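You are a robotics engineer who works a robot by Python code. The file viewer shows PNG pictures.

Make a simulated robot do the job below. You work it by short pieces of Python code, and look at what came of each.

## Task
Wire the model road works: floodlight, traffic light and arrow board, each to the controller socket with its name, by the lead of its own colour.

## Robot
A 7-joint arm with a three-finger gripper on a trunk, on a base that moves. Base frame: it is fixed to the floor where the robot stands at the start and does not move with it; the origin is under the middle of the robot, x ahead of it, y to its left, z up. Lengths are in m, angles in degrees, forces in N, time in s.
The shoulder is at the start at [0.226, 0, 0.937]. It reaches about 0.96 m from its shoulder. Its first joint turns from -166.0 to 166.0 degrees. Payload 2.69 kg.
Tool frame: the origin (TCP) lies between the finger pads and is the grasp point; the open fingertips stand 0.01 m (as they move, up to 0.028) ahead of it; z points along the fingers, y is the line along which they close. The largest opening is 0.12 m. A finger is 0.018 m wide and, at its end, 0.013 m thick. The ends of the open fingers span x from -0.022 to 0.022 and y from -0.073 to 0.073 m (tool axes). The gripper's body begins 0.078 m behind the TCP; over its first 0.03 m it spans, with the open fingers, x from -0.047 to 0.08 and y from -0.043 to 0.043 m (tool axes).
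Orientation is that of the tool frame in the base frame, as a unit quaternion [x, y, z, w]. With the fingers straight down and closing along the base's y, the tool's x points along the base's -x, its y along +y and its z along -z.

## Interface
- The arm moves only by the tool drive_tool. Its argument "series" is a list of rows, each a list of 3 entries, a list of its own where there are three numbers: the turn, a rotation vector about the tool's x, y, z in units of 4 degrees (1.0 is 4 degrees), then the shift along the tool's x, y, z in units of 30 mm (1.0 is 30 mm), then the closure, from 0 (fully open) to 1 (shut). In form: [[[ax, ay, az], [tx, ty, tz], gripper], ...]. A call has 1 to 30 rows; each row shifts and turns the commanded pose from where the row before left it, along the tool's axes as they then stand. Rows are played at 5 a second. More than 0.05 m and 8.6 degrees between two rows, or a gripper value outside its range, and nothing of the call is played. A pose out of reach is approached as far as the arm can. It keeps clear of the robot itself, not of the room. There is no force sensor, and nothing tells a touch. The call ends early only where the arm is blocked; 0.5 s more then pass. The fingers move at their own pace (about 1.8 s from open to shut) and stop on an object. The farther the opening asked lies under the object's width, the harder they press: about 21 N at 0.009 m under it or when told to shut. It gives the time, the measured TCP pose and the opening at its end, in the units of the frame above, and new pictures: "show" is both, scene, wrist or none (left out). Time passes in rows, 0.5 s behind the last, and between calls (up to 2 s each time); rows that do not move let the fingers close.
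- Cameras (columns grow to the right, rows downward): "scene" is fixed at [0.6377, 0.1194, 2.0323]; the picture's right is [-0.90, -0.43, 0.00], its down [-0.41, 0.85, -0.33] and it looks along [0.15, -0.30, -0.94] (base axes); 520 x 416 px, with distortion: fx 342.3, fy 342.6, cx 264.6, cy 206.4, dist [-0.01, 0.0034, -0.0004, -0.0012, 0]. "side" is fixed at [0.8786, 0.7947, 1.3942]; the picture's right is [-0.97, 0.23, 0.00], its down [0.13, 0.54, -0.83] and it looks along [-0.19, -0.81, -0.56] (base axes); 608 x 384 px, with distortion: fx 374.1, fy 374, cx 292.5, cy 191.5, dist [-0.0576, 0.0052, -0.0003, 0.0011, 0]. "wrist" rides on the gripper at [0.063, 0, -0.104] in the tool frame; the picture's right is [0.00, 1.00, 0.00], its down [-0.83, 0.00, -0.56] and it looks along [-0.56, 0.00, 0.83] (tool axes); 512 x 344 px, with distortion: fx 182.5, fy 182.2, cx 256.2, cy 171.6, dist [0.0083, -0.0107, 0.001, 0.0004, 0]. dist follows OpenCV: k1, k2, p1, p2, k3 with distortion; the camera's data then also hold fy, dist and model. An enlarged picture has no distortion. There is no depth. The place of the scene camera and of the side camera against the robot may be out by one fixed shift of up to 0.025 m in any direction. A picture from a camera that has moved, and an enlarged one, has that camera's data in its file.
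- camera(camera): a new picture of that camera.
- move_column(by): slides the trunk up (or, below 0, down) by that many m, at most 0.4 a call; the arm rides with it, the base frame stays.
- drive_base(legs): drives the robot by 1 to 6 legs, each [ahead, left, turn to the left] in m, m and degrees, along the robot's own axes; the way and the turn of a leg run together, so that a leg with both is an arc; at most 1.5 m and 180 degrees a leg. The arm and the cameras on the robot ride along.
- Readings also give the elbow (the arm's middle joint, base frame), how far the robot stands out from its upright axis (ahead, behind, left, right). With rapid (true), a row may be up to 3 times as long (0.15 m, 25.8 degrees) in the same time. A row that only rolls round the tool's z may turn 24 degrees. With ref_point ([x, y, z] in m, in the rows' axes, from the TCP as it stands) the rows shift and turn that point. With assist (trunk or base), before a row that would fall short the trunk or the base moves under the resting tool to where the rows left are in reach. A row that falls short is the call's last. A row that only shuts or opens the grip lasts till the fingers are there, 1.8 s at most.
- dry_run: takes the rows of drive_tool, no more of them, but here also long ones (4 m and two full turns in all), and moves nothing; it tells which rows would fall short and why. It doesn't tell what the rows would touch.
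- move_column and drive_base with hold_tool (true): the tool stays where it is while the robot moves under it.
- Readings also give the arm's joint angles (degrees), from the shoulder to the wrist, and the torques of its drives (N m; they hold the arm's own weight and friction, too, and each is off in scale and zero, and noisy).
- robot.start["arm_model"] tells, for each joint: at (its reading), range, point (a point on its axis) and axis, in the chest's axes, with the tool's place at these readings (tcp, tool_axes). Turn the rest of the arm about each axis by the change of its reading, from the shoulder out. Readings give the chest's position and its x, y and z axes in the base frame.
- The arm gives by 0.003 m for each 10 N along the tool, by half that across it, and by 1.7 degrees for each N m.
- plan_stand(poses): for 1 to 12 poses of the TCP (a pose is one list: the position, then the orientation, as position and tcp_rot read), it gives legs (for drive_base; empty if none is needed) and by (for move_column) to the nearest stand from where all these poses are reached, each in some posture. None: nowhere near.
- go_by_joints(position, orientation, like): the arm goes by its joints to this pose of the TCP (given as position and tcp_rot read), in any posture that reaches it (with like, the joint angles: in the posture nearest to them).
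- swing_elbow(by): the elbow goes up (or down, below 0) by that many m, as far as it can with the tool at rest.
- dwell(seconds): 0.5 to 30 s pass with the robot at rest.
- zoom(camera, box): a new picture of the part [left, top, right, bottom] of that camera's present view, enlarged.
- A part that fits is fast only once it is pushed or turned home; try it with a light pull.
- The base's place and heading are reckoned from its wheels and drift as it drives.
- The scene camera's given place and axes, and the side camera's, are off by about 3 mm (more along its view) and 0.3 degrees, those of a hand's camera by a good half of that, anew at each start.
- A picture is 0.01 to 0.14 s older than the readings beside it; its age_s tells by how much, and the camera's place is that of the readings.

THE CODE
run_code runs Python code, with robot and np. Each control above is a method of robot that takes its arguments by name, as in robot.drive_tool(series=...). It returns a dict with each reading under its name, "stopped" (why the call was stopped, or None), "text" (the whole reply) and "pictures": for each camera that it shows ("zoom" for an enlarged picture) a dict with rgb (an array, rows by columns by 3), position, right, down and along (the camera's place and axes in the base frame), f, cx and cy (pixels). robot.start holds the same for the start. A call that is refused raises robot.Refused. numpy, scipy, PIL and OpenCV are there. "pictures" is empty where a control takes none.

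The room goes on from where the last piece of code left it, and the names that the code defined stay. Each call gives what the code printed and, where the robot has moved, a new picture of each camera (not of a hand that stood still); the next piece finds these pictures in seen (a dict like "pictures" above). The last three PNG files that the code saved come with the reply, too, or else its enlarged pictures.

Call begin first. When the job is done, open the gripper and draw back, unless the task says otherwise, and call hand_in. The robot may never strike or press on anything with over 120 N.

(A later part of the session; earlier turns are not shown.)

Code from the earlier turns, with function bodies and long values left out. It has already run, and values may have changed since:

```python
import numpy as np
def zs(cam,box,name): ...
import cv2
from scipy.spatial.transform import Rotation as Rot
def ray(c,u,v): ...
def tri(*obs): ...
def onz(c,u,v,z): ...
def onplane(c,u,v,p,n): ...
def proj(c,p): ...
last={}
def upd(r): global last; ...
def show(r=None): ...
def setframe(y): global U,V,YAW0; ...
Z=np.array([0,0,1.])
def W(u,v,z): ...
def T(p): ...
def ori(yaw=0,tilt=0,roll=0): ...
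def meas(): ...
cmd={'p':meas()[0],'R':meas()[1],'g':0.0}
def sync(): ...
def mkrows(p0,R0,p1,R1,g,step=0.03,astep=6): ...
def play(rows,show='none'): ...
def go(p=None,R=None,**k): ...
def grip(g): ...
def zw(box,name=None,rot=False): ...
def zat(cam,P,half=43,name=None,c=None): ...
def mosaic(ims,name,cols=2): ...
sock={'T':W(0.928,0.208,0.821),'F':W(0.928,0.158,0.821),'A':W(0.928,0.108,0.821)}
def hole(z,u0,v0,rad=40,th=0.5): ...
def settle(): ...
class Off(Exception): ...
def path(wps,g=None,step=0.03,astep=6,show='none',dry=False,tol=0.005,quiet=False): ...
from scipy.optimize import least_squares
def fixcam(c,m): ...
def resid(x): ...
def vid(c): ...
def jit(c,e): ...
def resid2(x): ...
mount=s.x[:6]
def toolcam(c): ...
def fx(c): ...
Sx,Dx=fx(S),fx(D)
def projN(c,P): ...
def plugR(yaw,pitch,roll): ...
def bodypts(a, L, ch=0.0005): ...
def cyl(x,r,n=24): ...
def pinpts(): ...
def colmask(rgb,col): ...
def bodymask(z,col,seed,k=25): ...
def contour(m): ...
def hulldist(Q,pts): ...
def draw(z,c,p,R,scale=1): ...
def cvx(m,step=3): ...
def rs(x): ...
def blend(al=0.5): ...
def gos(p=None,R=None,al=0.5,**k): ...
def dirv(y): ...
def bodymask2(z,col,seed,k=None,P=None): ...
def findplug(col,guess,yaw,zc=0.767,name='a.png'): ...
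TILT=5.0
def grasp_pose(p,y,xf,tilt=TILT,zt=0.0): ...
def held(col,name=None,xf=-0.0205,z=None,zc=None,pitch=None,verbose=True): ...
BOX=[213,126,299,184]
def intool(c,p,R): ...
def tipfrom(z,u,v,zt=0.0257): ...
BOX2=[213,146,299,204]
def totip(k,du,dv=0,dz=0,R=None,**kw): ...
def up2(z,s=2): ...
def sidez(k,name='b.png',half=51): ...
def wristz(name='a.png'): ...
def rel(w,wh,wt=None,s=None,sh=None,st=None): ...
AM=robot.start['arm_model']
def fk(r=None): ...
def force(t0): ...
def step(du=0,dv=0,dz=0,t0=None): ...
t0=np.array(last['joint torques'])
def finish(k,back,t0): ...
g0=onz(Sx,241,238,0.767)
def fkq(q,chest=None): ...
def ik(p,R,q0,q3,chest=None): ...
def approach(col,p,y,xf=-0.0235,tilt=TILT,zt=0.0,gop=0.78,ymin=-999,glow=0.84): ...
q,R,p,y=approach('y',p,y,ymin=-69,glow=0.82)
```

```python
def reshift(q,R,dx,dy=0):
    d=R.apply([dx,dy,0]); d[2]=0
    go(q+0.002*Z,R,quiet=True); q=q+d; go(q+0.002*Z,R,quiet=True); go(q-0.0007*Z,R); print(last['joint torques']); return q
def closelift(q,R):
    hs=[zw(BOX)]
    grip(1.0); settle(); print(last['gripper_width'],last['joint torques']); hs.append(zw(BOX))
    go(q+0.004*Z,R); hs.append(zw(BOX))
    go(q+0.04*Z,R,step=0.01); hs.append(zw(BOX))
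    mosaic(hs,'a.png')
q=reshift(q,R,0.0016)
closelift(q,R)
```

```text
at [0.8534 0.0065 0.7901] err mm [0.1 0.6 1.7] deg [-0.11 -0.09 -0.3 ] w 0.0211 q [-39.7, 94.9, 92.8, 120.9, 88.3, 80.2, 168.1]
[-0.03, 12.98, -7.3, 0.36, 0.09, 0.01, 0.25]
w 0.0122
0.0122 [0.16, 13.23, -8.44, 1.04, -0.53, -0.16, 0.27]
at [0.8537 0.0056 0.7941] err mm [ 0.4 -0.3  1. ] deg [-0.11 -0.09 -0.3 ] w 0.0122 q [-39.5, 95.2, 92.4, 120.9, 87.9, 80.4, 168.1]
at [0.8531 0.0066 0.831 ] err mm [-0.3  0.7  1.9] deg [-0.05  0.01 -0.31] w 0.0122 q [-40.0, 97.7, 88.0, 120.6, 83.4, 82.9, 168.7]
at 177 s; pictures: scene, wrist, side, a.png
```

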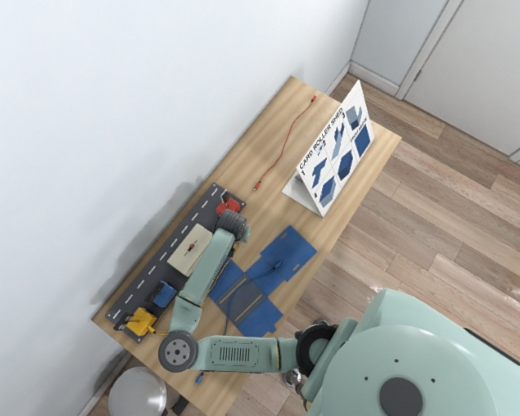

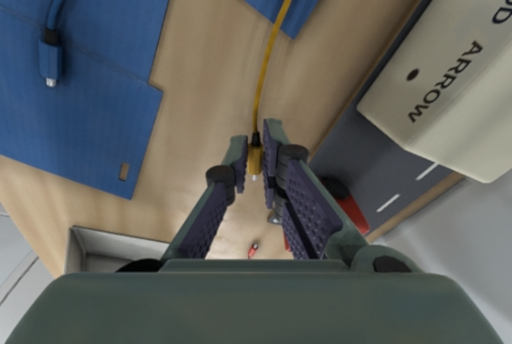

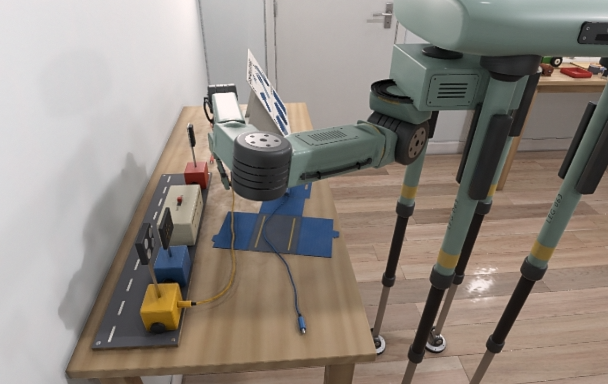

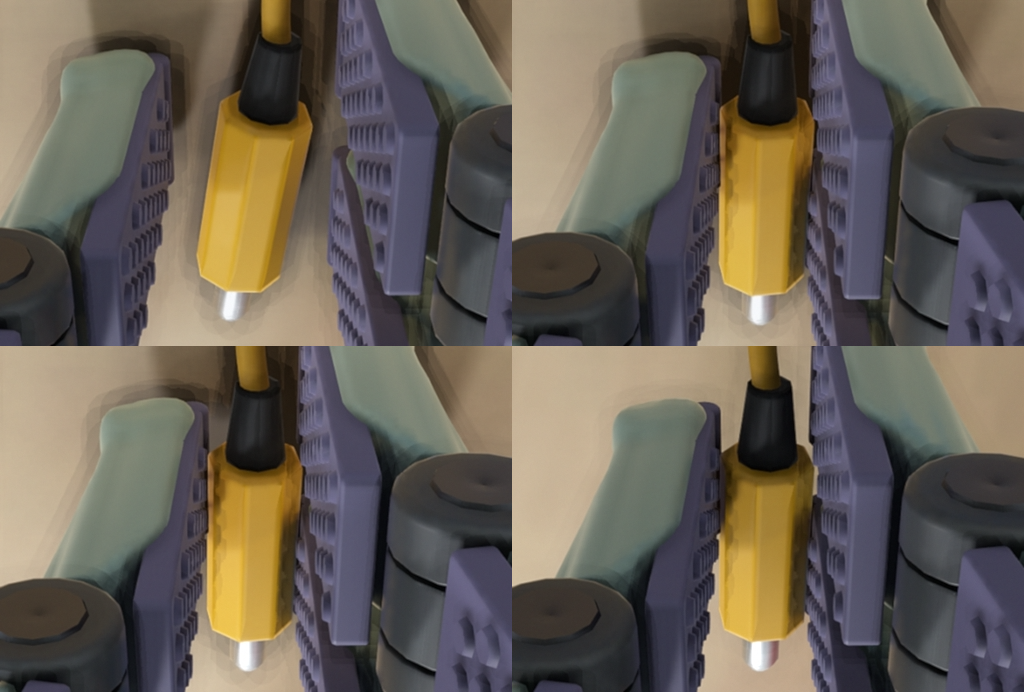

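```python
gos(W(0.845,0.07,0.83),ori(-30,5),step=0.012,astep=4)
gos(W(0.865,0.136,0.828),ori(0,5),step=0.012,astep=4)
hz=zw(BOX,'c.png')
TIP=tipfrom(hz,250,325); print(TIP*1000)
totip('F',-0.02); settle(); blend()
totip('F',-0.008,step=0.005); settle()
w2=wristz(); s2=sidez('F',half=51)
print(proj(fixcam(w2,mount),sock['F'])*2, proj(toolcam(w2),TIP)*2)
```

```text
at [0.8452 0.0708 0.8319] err mm [0.2 0.8 1.9] deg [ 0.43  0.05 -0.03] w 0.0122 q [-50.1, 100.6, 88.3, 127.0, 84.2, 81.8, 133.1]
at [0.8665 0.1356 0.8284] err mm [ 1.5 -0.4  0.4] deg [-0.09  0.28  0.04] w 0.0122 q [-58.0, 101.8, 89.7, 125.5, 84.6, 81.5, 112.4]
[-32.8239  -0.0756  25.7   ]
at [0.8724 0.1351 0.8245] err mm [-0.6 -1.3 -1.5] deg [-0.09  0.28  0.04] w 0.0122 q [-57.3, 101.6, 90.2, 124.2, 84.9, 81.4, 113.2]
at [0.8861 0.1369 0.8256] err mm [ 1.1  0.5 -0.4] deg [-0.25 -0.42 -0.2 ] w 0.0122 q [-56.8, 101.5, 90.4, 122.4, 85.4, 81.1, 114.5]
[502.7541 469.7823] [500.     396.6014]
at 185 s; pictures: scene, wrist, side, c.png, a.png, b.png
```

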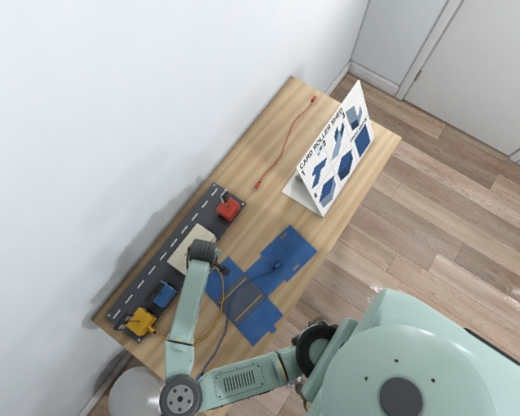

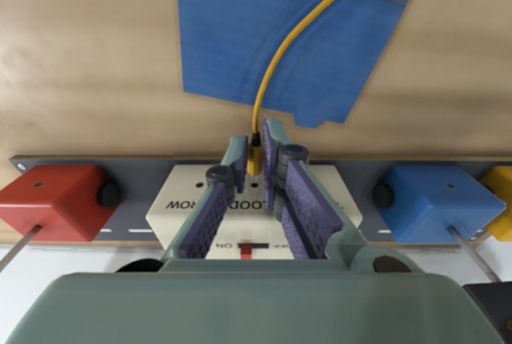

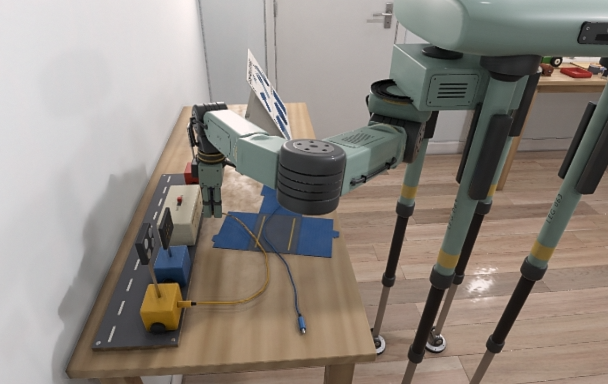

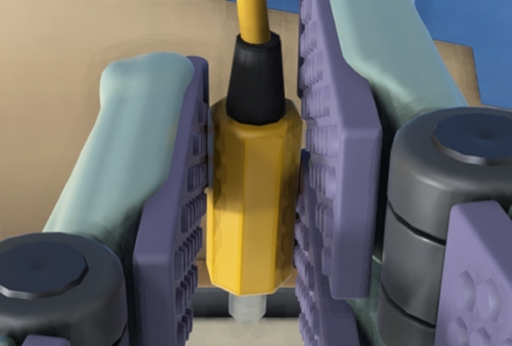

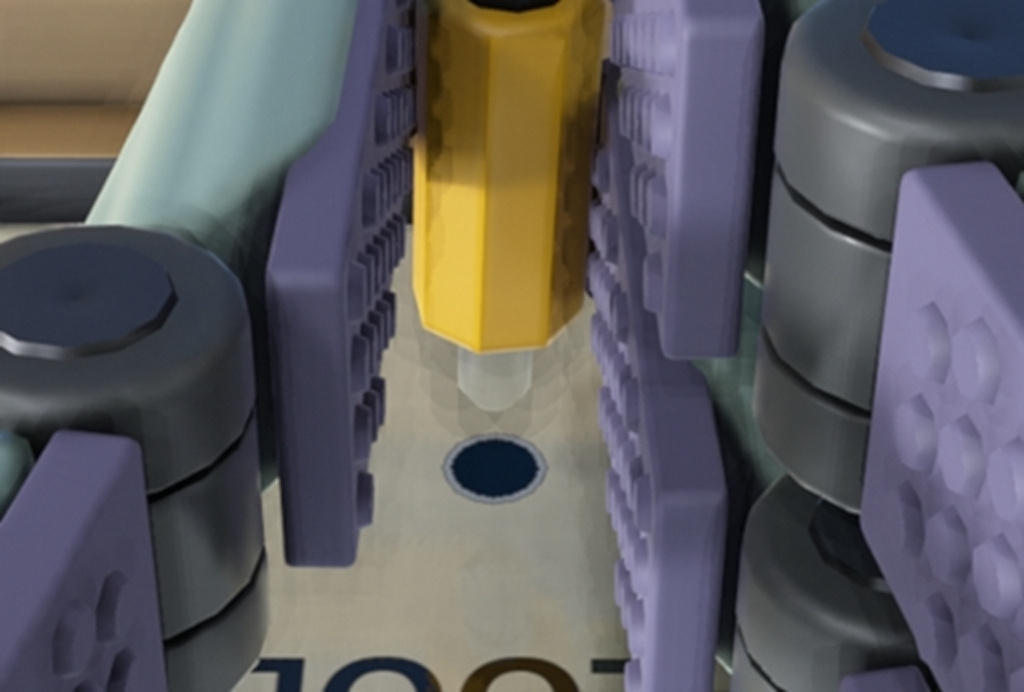

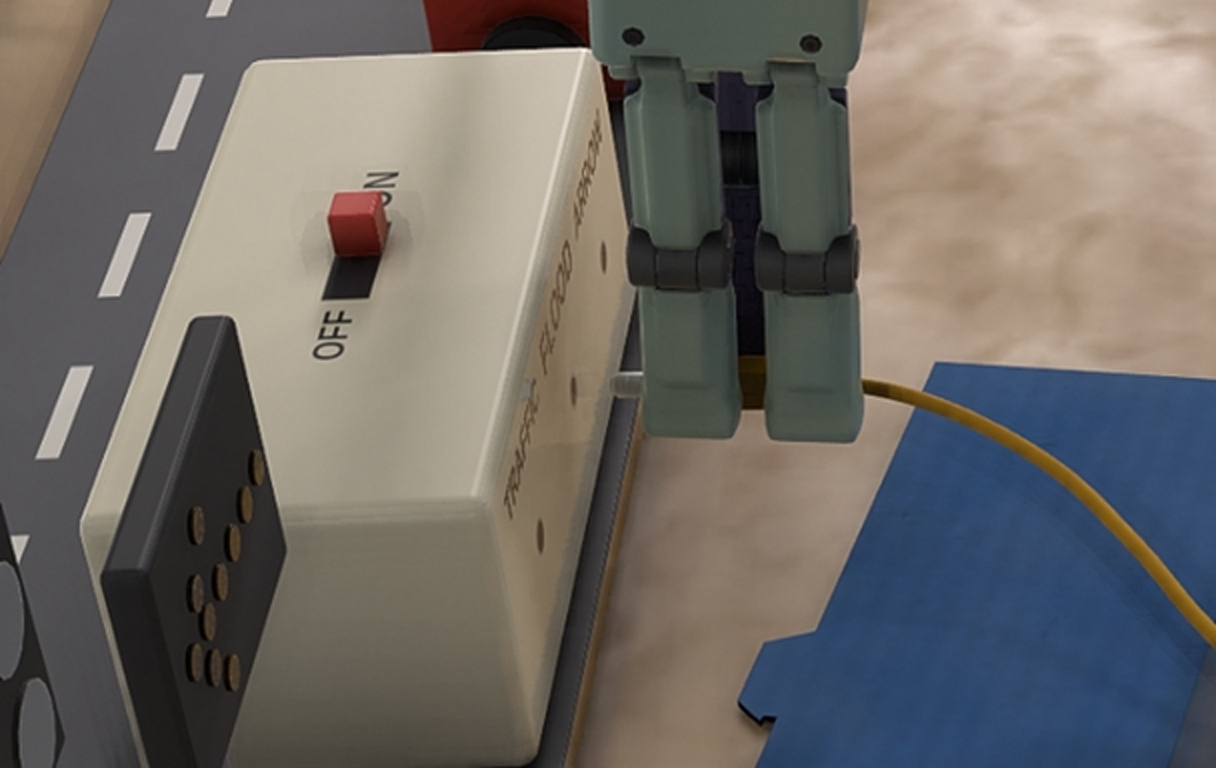

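```python
def insert(k,d,n=12,fmax=13.5):
    d=T(d)
    step(d[0]-0.004,d[1],d[2]); t0=np.array(last['joint torques']); ims=[zw(BOX2)]; u0=T(cmd['p'])[0]+0.004
    for i in range(n):
        F=step(0.002 if i<4 else 0.0015,t0=t0); ims.append(zw(BOX2))
        dep=T(cmd['p'])[0]-u0
        if F[0]>fmax or (dep<0.0055 and F[0]>8.5): break
    print('commanded depth mm',round(dep*1000,1))
    mosaic([cv2.resize(i['rgb'][60:300,130:380],None,fx=1.2,fy=1.2) for i in ims],'a.png',5); sidez(k)
    return t0,dep
d=rel(w2,(495,468),(494.5,396),s2,(574,390),(609,384.5))
t0,dep=insert('F',d)
```

```text
hole - tip mm [ 7.8528  0.052  -0.6086] res [ 0.1207 -0.3553 -0.7495 -0.7243]
cmd [0.8889 0.1364 0.8254] fk [0.8889 0.1364 0.8258] meas [0.8886 0.1384 0.8251] w 0.0122
cmd [0.8909 0.1364 0.8254] fk [0.891  0.1373 0.8256] meas [0.8909 0.1375 0.8255] push N [-0.2  0.1 -0. ] w 0.0122
cmd [0.8929 0.1364 0.8254] fk [0.8927 0.1367 0.8259] meas [0.8924 0.1384 0.8251] push N [ 0.   0.3 -0.2] w 0.0122
cmd [0.8949 0.1364 0.8254] fk [0.8936 0.137  0.8264] meas [0.8941 0.138  0.8254] push N [ 0.8 -0.1 -0.3] w 0.0122
cmd [0.8969 0.1364 0.8254] fk [0.8957 0.1362 0.8263] meas [0.8958 0.1369 0.826 ] push N [ 2.3 -0.9  0.6] w 0.0122
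cmd [0.8984 0.1364 0.8254] fk [0.8967 0.138  0.8261] meas [0.8956 0.1379 0.8265] push N [ 4.7 -1.9  0.7] w 0.0122
cmd [0.8999 0.1364 0.8254] fk [0.8982 0.1379 0.8261] meas [0.8973 0.1378 0.8257] push N [ 6.5 -1.1 -2. ] w 0.0122
cmd [0.9014 0.1364 0.8254] fk [0.8993 0.1385 0.8262] meas [0.8999 0.1364 0.8253] push N [ 8.3 -1.9 -0.3] w 0.0122
cmd [0.9029 0.1364 0.8254] fk [0.8992 0.137  0.8261] meas [0.9004 0.1363 0.8251] push N [10.2 -2.6 -2.5] w 0.0122
cmd [0.9044 0.1364 0.8254] fk [0.9017 0.1375 0.8262] meas [0.9019 0.1368 0.8259] push N [ 8.8 -1.1 -0.5] w 0.0122
cmd [0.9059 0.1364 0.8254] fk [0.9037 0.1383 0.8261] meas [0.9023 0.1373 0.8252] push N [ 8.2 -0.8 -0.8] w 0.0122
cmd [0.9074 0.1364 0.8254] fk [0.9035 0.1378 0.8258] meas [0.9027 0.1373 0.8253] push N [11.3 -1.2 -0.5] w 0.0122
cmd [0.9089 0.1364 0.8254] fk [0.9038 0.1377 0.8262] meas [0.9028 0.1373 0.8254] push N [14.3 -0.4 -1.5] w 0.0122
commanded depth mm 16.0
at 192 s; pictures: scene, wrist, side, a.png, b.png
```

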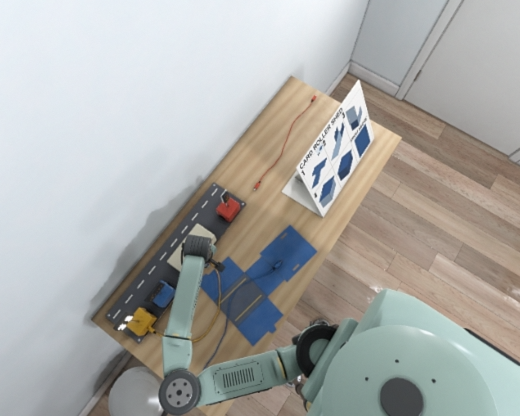

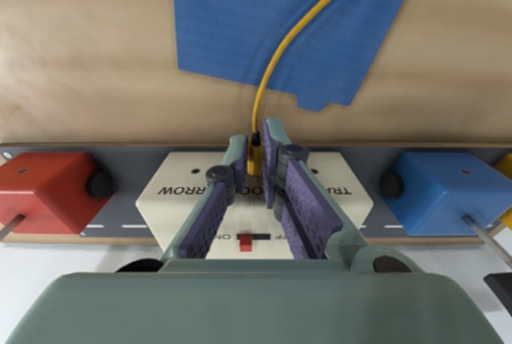

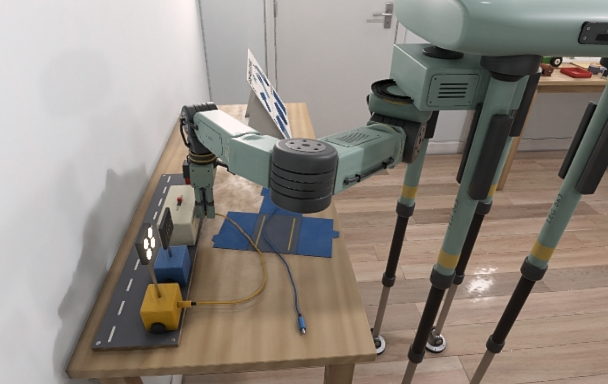

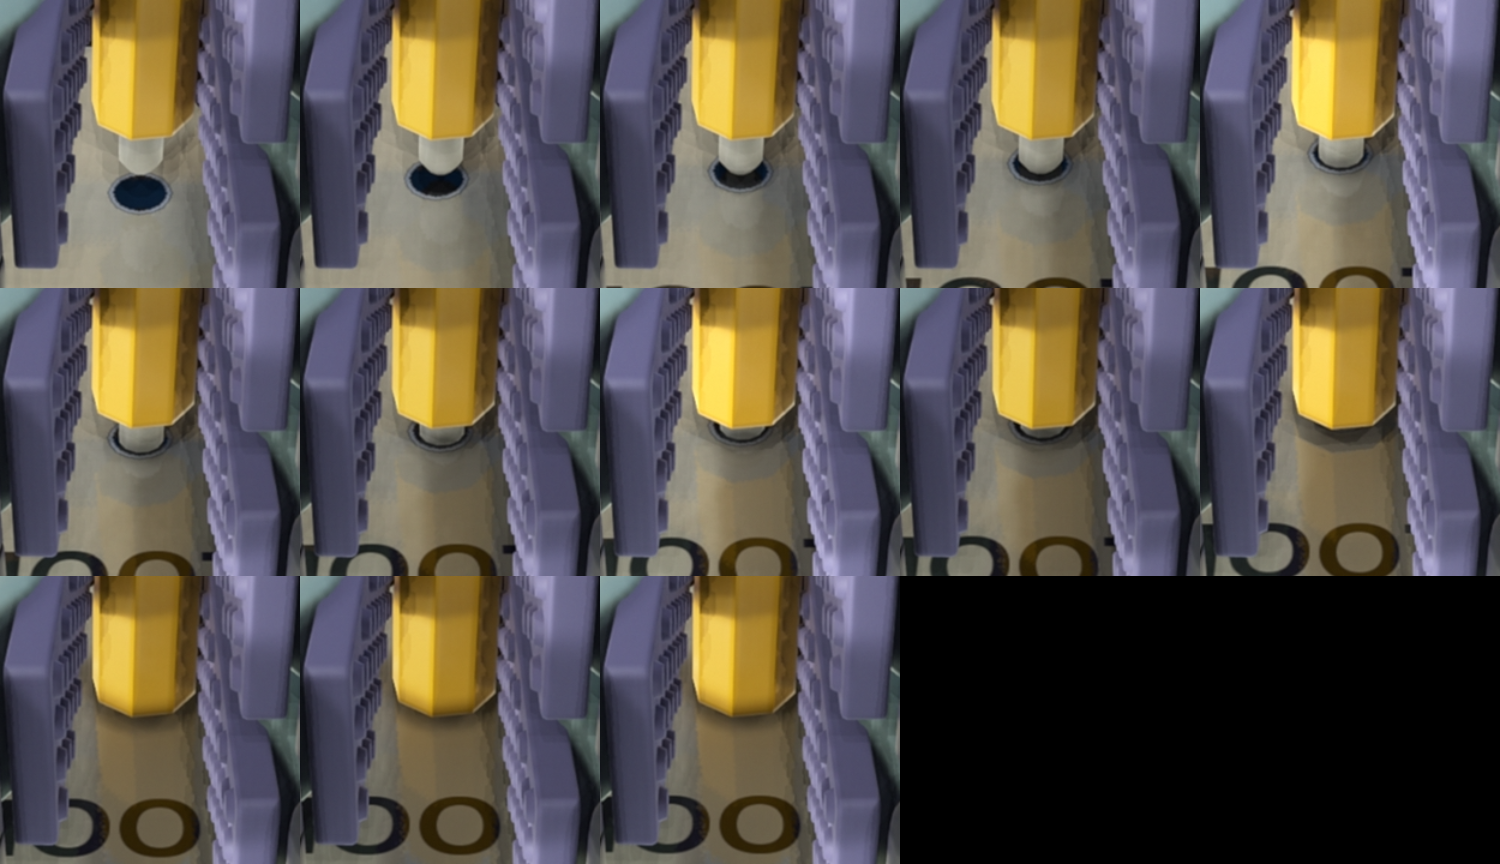

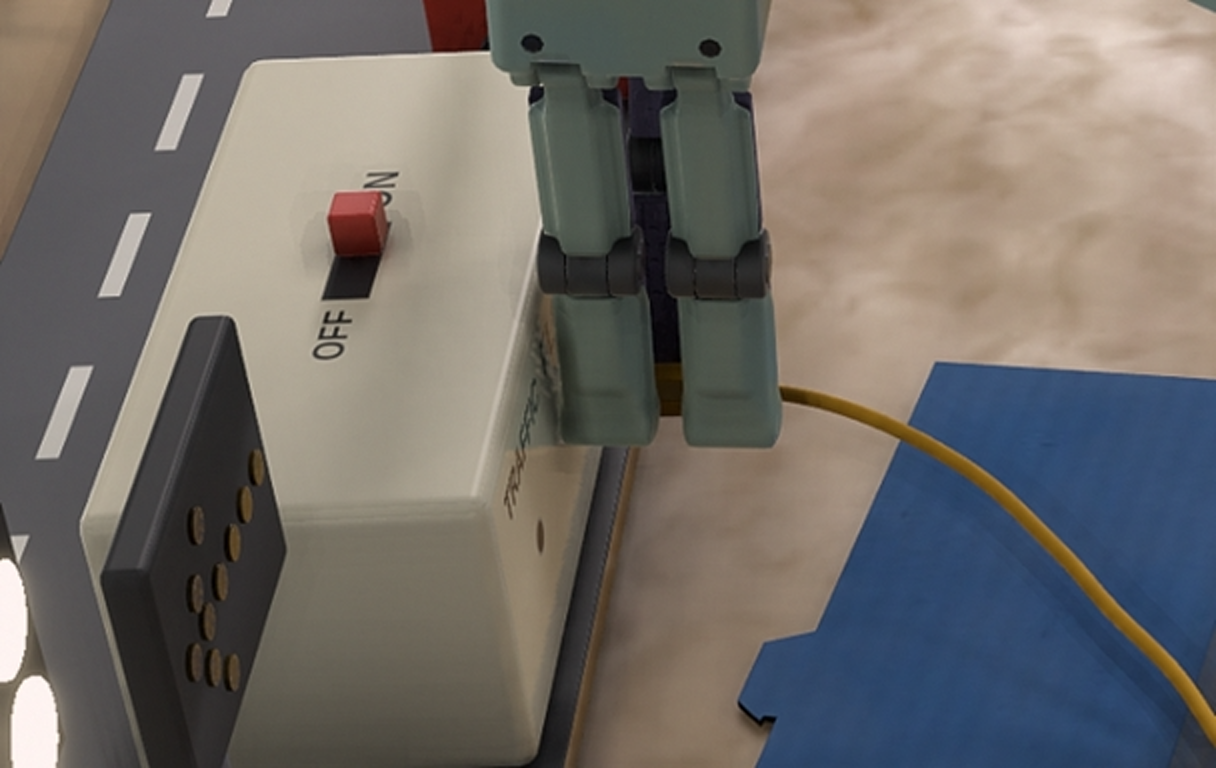

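```python
s4=finish('F',0.0062,t0)
```

```text
cmd [0.9027 0.1364 0.8254] fk [0.9035 0.1379 0.826 ] meas [0.9025 0.1373 0.825 ] push N [-0.2  0.7  1.5] w 0.0122
cmd [0.901  0.1364 0.8254] fk [0.9033 0.1383 0.8257] meas [0.9024 0.1374 0.8249] push N [-3.8  1.6  2.8] w 0.0122
cmd [0.9079 0.1364 0.8254] fk [0.9036 0.1375 0.8263] meas [0.9027 0.1373 0.8253] push N [12.1 -0.8 -1. ] w 0.0122
cmd [0.9032 0.1364 0.8254] fk [0.9037 0.1381 0.8258] meas [0.9027 0.1372 0.8251] push N [2.3 0.2 2.3] w 0.0122
w 0.0243
at [0.8993 0.138  0.8635] err mm [ 0.1  1.5 -1.9] deg [-0.07  0.05 -0.07] w 0.0243 q [-55.8, 103.8, 86.5, 118.4, 80.6, 84.1, 117.1]
at 198 s; pictures: scene, wrist, side, a.png, b.png
```

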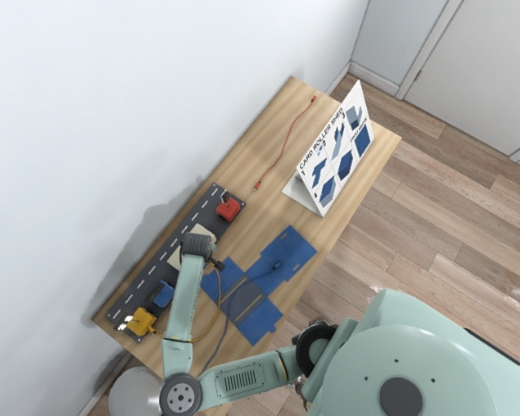

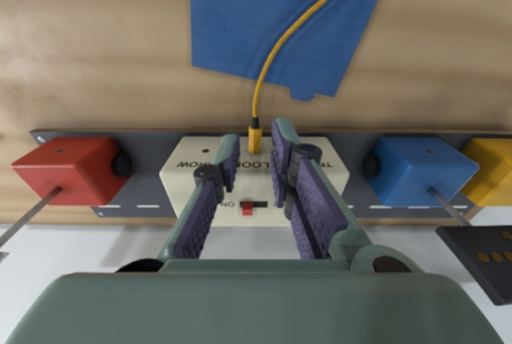

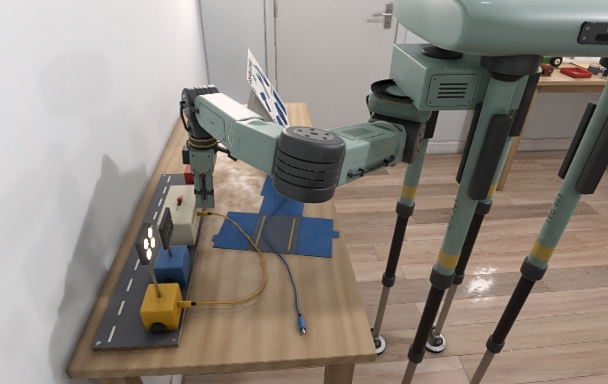

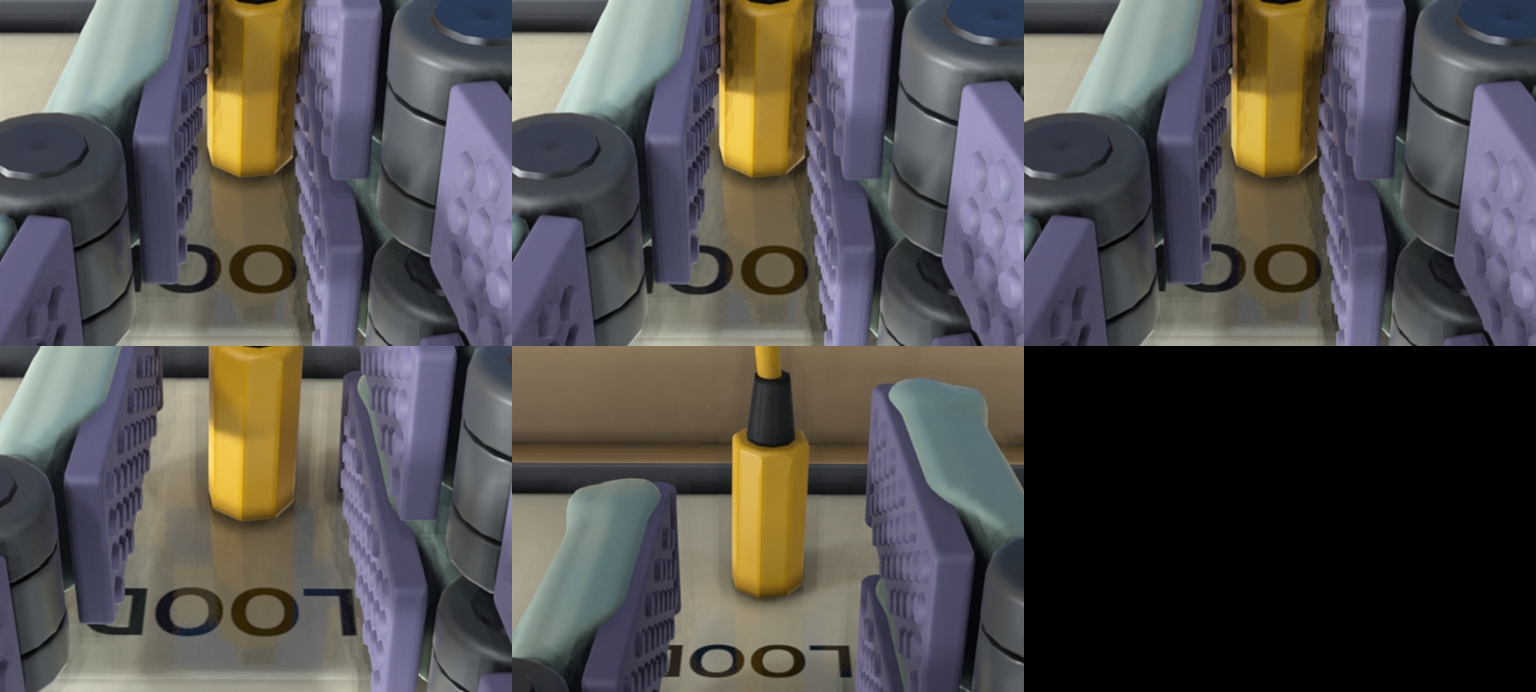

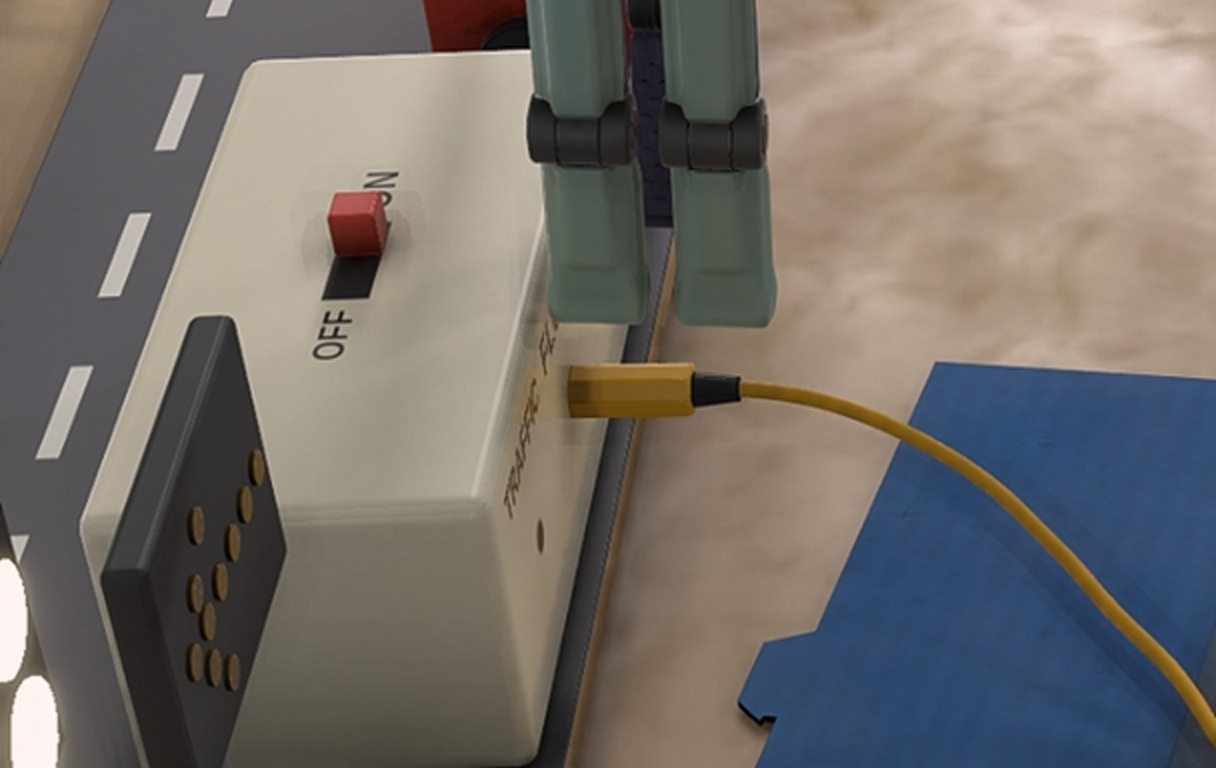

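```python
gos(W(0.86,0.12,0.90),ori(0,5))
gos(W(0.86,-0.05,0.90),ori(90,5))
gos(W(0.88,-0.15,0.89),ori(90,5))
g0=onz(Sx,257,186,0.767); print(T(g0))
gos(np.r_[g0[:2],0.87],ori(95,5))
p,y=findplug('r',g0,98,name='c.png')
q,R,p,y=approach('r',p,y,xf=-0.024)
hz=zw(BOX,'b.png')
```

```text
at [0.8605 0.1214 0.8983] err mm [ 0.5  1.4 -1.7] deg [-0.04 -0.41  0.04] w 0.0243 q [-57.1, 106.8, 80.8, 123.9, 76.0, 86.0, 111.9]
at [ 0.8606 -0.0519  0.9041] err mm [ 0.6 -1.9  4.1] deg [-0.04 -0.03  0.31] w 0.0243 q [-24.4, 108.8, 87.3, 107.0, 71.9, 92.0, 7.0]
at [ 0.8808 -0.1504  0.8903] err mm [ 0.8 -0.4  0.3] deg [-0.04 -0.   -0.26] w 0.0243 q [-7.5, 106.9, 92.3, 91.2, 73.7, 92.5, 7.2]
[ 0.9345 -0.2119  0.767 ]
at [ 0.9347 -0.2117  0.8707] err mm [0.2 0.3 0.7] deg [ 0.12 -0.06  0.1 ] w 0.0243 q [5.6, 103.2, 96.9, 69.0, 76.2, 93.5, 11.2]
plug front [ 0.9324 -0.2003  0.767 ] yaw 93.9 rms 0.75
at [ 0.9328 -0.2271  0.8385] err mm [-1.4 -0.8 -0.6] deg [ 0.27  0.02 -0.22] w 0.0269 q [8.2, 100.6, 98.6, 67.0, 77.9, 91.5, 12.2]
at [ 0.9319 -0.224   0.8046] err mm [-2.3  2.3 -0.5] deg [ 0.27  0.02 -0.22] w 0.0269 q [7.6, 98.2, 100.1, 68.4, 79.6, 88.8, 11.5]
plug front [ 0.9315 -0.1993  0.767 ] yaw 94.2 rms 2.21
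at [ 0.9336 -0.226   0.801 ] err mm [-0.2 -0.4 -0.1] deg [-0.26 -0.31  0.06] w 0.0186 q [7.6, 97.9, 100.3, 68.5, 80.0, 88.0, 10.9]
at [ 0.9346 -0.2265  0.7919] err mm [ 0.9 -0.8 -1.2] deg [-0.19 -0.22  0.07] w 0.0186 q [7.6, 97.3, 100.7, 68.5, 80.4, 87.5, 10.9]
[-0.4, 22.11, -8.75, -0.73, -0.02, 0.15, 0.26]
at [ 0.9342 -0.2261  0.7891] err mm [ 0.4 -0.5 -1. ] deg [-0.19 -0.22  0.07] w 0.0186 q [7.6, 97.1, 100.8, 68.5, 80.5, 87.3, 10.9]
[-0.3, 22.3, -8.58, -0.82, -0.05, 0.13, 0.29]
at [ 0.9341 -0.2262  0.7887] err mm [ 0.4 -0.5  0.1] deg [-0.26 -0.31  0.06] w 0.0186 q [7.6, 97.0, 100.8, 68.5, 80.5, 87.2, 10.9]
[-0.39, 20.21, -8.18, -0.48, -0.01, 0.01, 0.36]
at 213 s; pictures: scene, wrist, side, c.png, a.png, b.png
```

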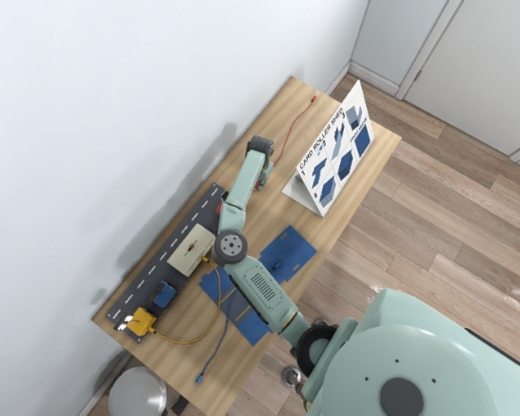

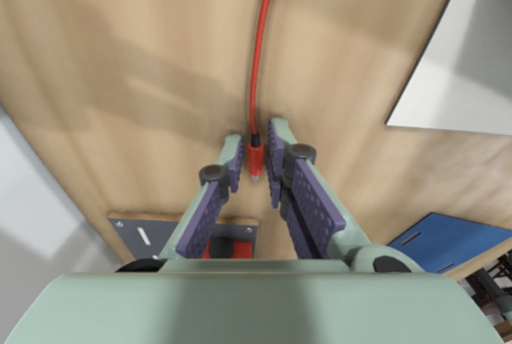

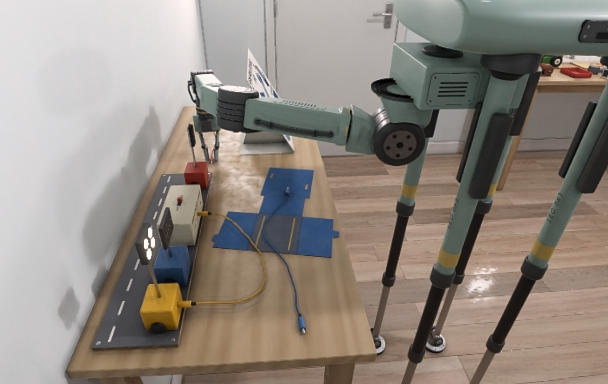

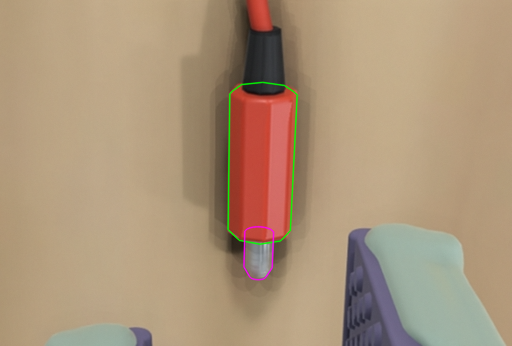

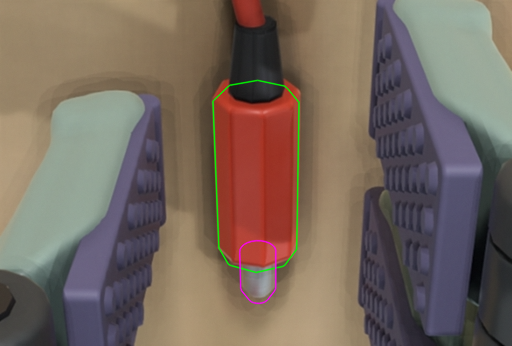

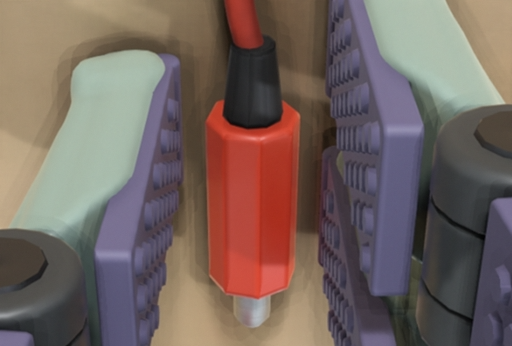

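```python
go(q-0.0009*Z,R)
closelift(q,R)
```

```text
at [ 0.9341 -0.2262  0.7887] err mm [ 0.4 -0.5  0.5] deg [-0.26 -0.31  0.06] w 0.0186 q [7.6, 97.0, 100.8, 68.5, 80.5, 87.2, 10.9]
w 0.0125
0.0125 [-0.57, 21.29, -7.76, -0.88, 0.21, 0.06, 0.28]
at [ 0.9346 -0.2235  0.793 ] err mm [ 0.8  2.2 -0.1] deg [-0.44 -0.17  0.07] w 0.0125 q [7.5, 97.2, 100.7, 68.6, 80.4, 87.3, 10.9]
at [ 0.9354 -0.2253  0.8294] err mm [1.6 0.4 0.3] deg [-0.19 -0.22 -0.02] w 0.0125 q [7.5, 99.9, 98.8, 67.9, 78.6, 90.2, 11.5]
at 216 s; pictures: scene, wrist, side, a.png
```

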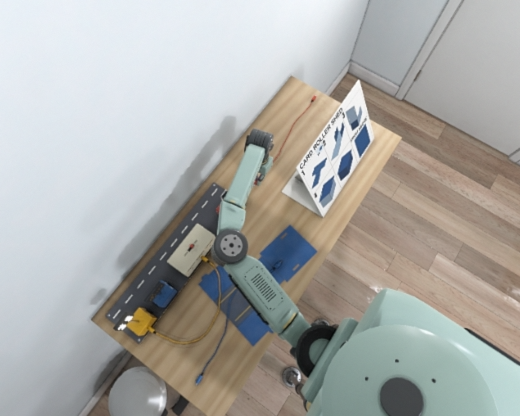

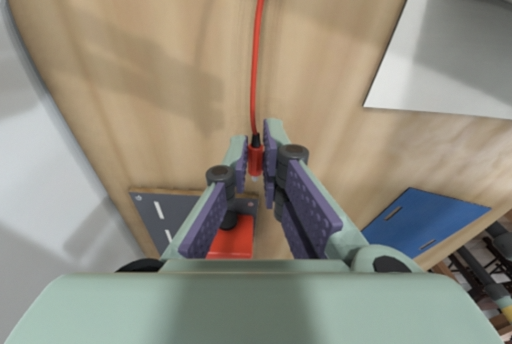

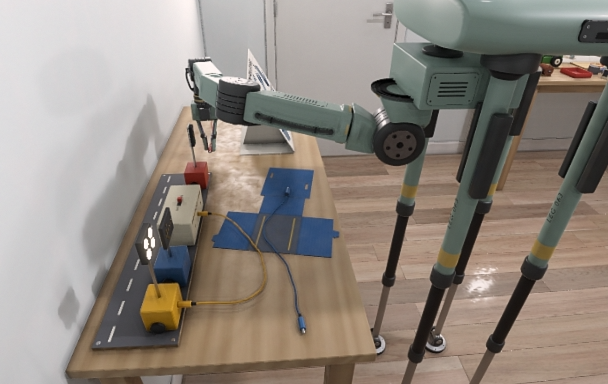

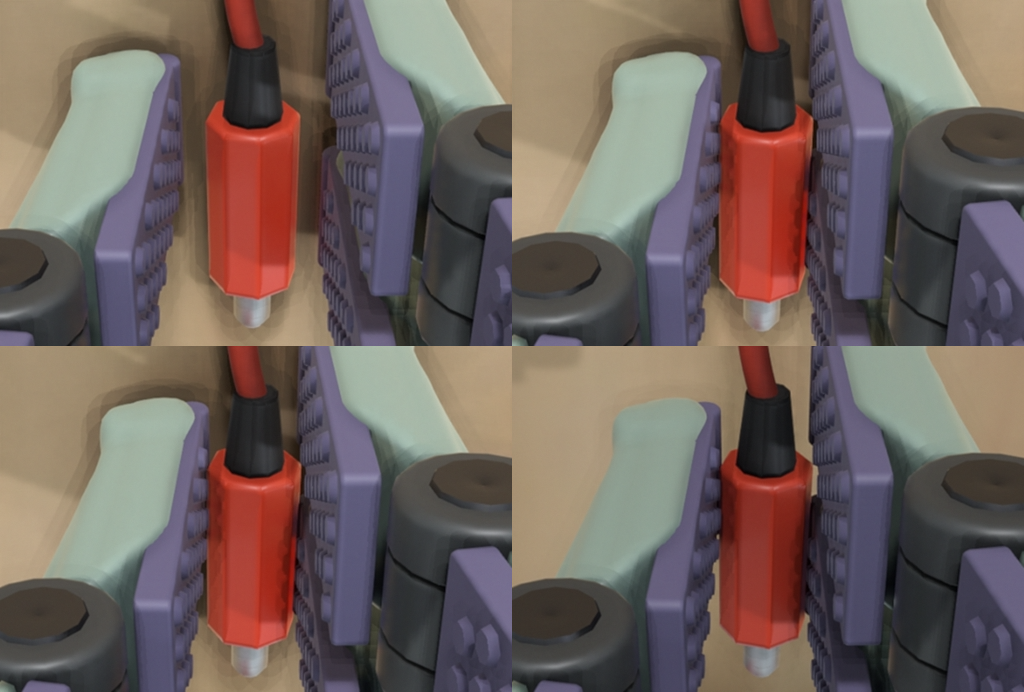

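```python
path([(W(0.875,-0.17,0.855),ori(95,5)),(W(0.86,-0.05,0.86),ori(95,5))],step=0.015); settle(); blend()
gos(W(0.84,0.12,0.865),ori(95,5),step=0.02)
gos(W(0.82,0.27,0.865),ori(90,5),step=0.02)
gos(W(0.83,0.25,0.86),ori(45,5),step=0.015,astep=4)
gos(W(0.865,0.187,0.85),ori(0,5),step=0.012,astep=4)
hz=zw(BOX,'c.png')
```

```text
at [ 0.8599 -0.0493  0.8586] err mm [-0.1  0.7 -1.4] deg [-0.24  0.22  0.28] w 0.0125 q [-24.3, 106.4, 91.8, 108.7, 75.0, 88.0, 1.5]
at [0.8408 0.1182 0.8635] err mm [ 0.8 -1.8 -1.5] deg [-0.15  0.15  0.28] w 0.0125 q [-53.1, 105.9, 86.5, 124.2, 75.9, 88.6, 13.9]
at [0.82   0.2694 0.8634] err mm [-0.  -0.6 -1.6] deg [-0.19 -0.19 -0.02] w 0.0125 q [-77.8, 103.1, 84.0, 128.2, 79.2, 90.2, 39.2]
at [0.8281 0.2512 0.8604] err mm [-1.9  1.2  0.4] deg [-0.07  0.02  0.03] w 0.0125 q [-76.2, 99.6, 82.6, 129.7, 82.7, 90.2, 80.9]
at [0.8648 0.1878 0.8496] err mm [-0.2  0.8 -0.4] deg [-0.07  0.05 -0.07] w 0.0125 q [-65.6, 96.6, 83.7, 125.6, 85.2, 88.7, 119.6]
at 232 s; pictures: scene, wrist, side, c.png
```

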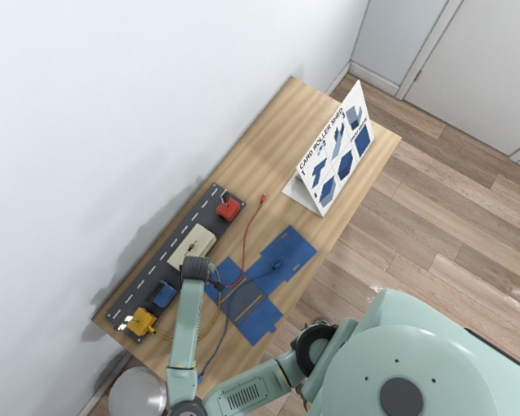

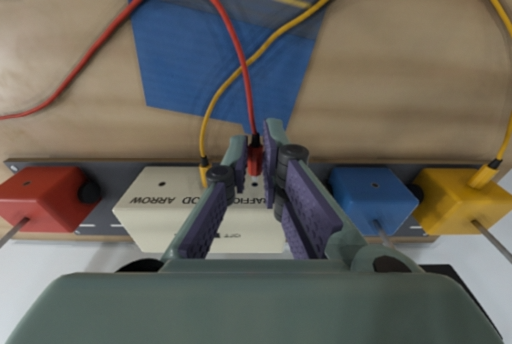

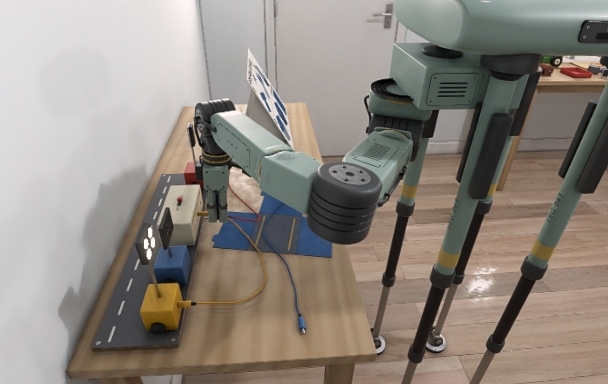

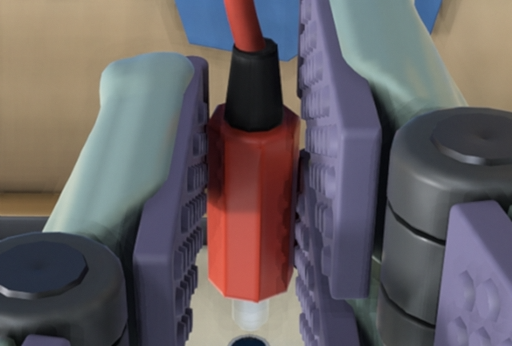

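```python
def standoff(k):
    totip(k,-0.02,step=0.012); settle(); blend()
    totip(k,-0.008,step=0.005); settle()
    w=wristz(); s=sidez(k)
    print(proj(fixcam(w,mount),sock[k])*2, proj(toolcam(w),TIP)*2); return w,s
TIP=tipfrom(hz,250,331); print(TIP*1000)
w2,s2=standoff('T')
```

```text
[-33.939   -0.0751  25.7   ]
at [0.8724 0.1871 0.8267] err mm [0.6 0.2 0.8] deg [-0.07  0.05  0.04] w 0.0125 q [-64.7, 95.1, 87.0, 124.7, 88.4, 86.9, 119.8]
at [0.8847 0.1863 0.8253] err mm [ 0.8 -0.6 -0.6] deg [-0.08  0.16  0.04] w 0.0125 q [-63.5, 95.0, 87.4, 122.4, 88.5, 86.9, 120.8]
[508.482  500.1343] [500.     408.6014]
at 237 s; pictures: scene, wrist, side, a.png, b.png
```

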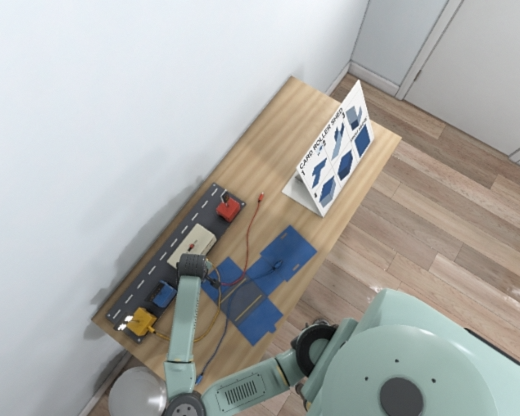

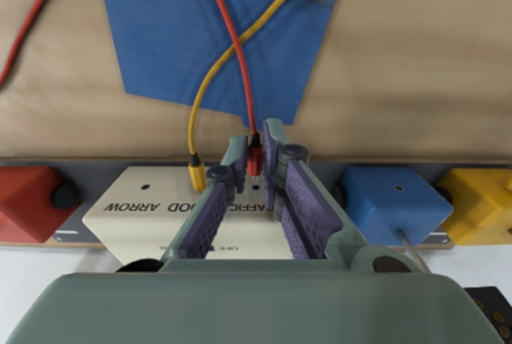

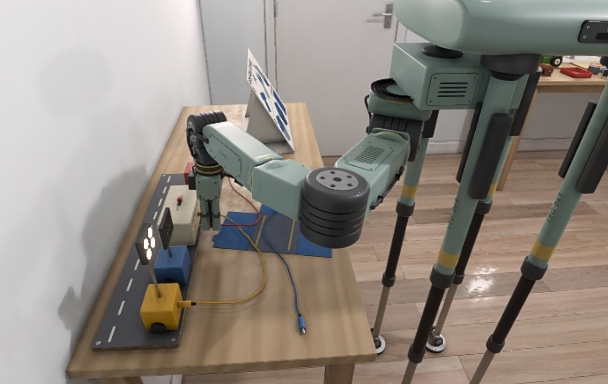

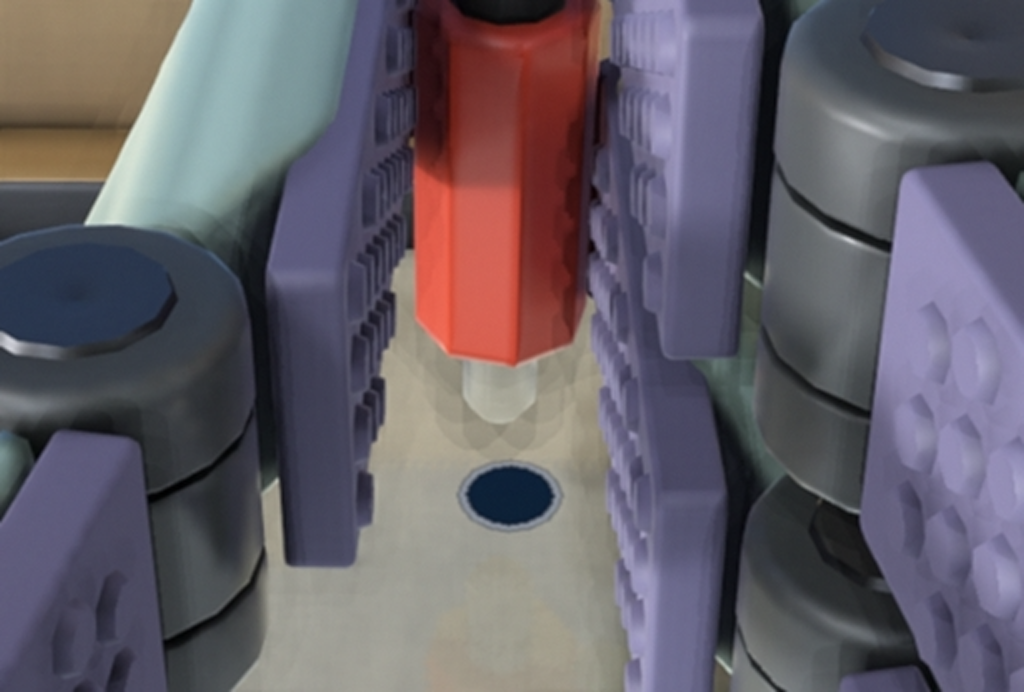

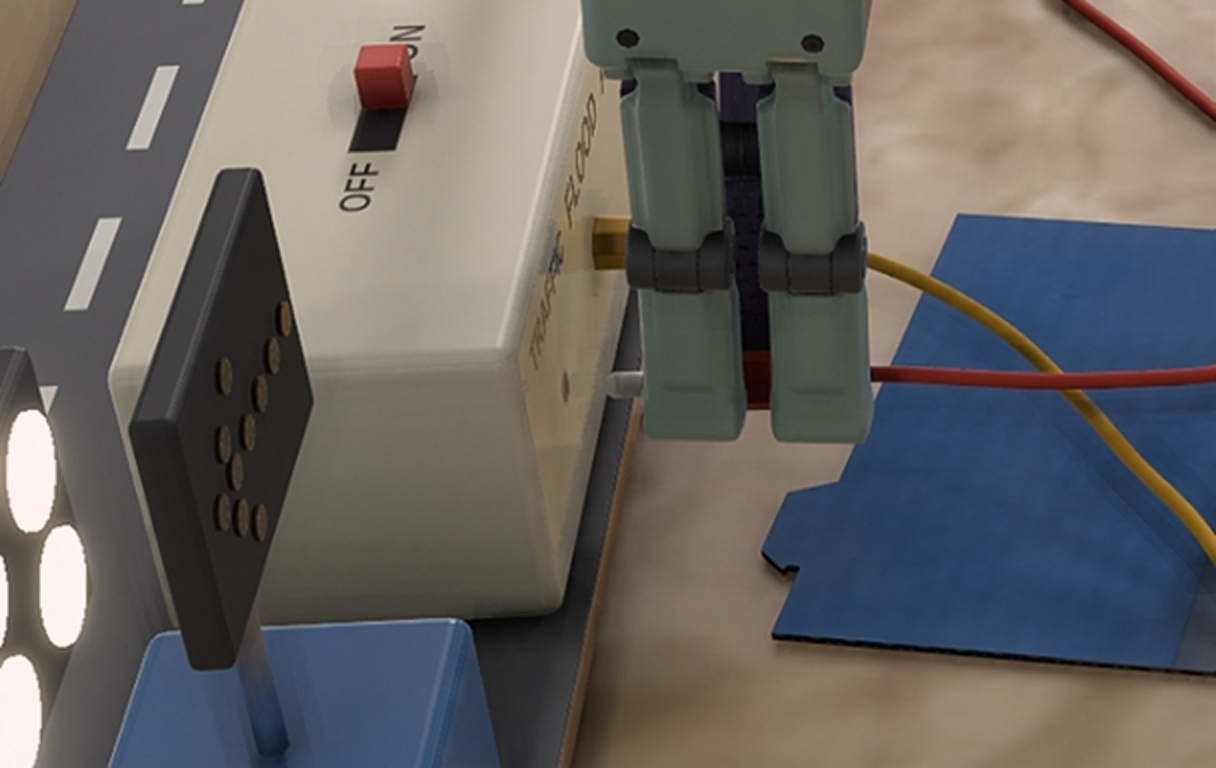

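```python
d=rel(w2,(510,495.5),(499.5,408.5),s2,(565,387),(606,383.5))
t0,dep=insert('T',d-0.0002*V)
```

```text
hole - tip mm [8.4276 0.8287 0.5468] res [ 0.1014 -0.2737 -0.5513 -0.554 ]
cmd [0.8882 0.1875 0.8265] fk [0.8883 0.1855 0.8256] meas [0.8884 0.186  0.8266] w 0.0125
cmd [0.8902 0.1875 0.8265] fk [0.8907 0.1861 0.8252] meas [0.8905 0.1864 0.8279] push N [-0.3  0.3  0.6] w 0.0125
cmd [0.8922 0.1875 0.8265] fk [0.8928 0.1863 0.8256] meas [0.8921 0.1883 0.8259] push N [ 0.6 -1.   0.4] w 0.0125
cmd [0.8942 0.1875 0.8265] fk [0.8935 0.1859 0.8261] meas [0.8934 0.1872 0.8277] push N [ 2.2 -2.2  0.1] w 0.0125
cmd [0.8962 0.1875 0.8265] fk [0.8949 0.1861 0.8258] meas [0.8939 0.186  0.8259] push N [ 5.9 -2.1 -3.8] w 0.0125
cmd [0.8977 0.1875 0.8265] fk [0.896  0.1862 0.8262] meas [0.896  0.1873 0.8268] push N [ 6.5 -2.7 -1.7] w 0.0125
cmd [0.8992 0.1875 0.8265] fk [0.8975 0.1866 0.8274] meas [0.8966 0.1865 0.8266] push N [ 8.2 -1.6 -1.9] w 0.0125
cmd [0.9007 0.1875 0.8265] fk [0.8983 0.1868 0.8276] meas [0.8974 0.187  0.8271] push N [10.6 -2.1 -1.8] w 0.0125
cmd [0.9022 0.1875 0.8265] fk [0.9001 0.1862 0.827 ] meas [0.9001 0.188  0.8272] push N [ 8.6 -1.6 -1.2] w 0.0125
cmd [0.9037 0.1875 0.8265] fk [0.9017 0.186  0.8276] meas [0.8993 0.1862 0.8263] push N [ 7.6 -1.   1.4] w 0.0125
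cmd [0.9052 0.1875 0.8265] fk [0.9023 0.1863 0.8273] meas [0.9017 0.1863 0.8267] push N [10.7  0.1  0. ] w 0.0125
cmd [0.9067 0.1875 0.8265] fk [0.9023 0.1867 0.8272] meas [0.9017 0.1864 0.8267] push N [15.7 -0.7  0.2] w 0.0125
commanded depth mm 14.5
at 244 s; pictures: scene, wrist, side, a.png, b.png
```

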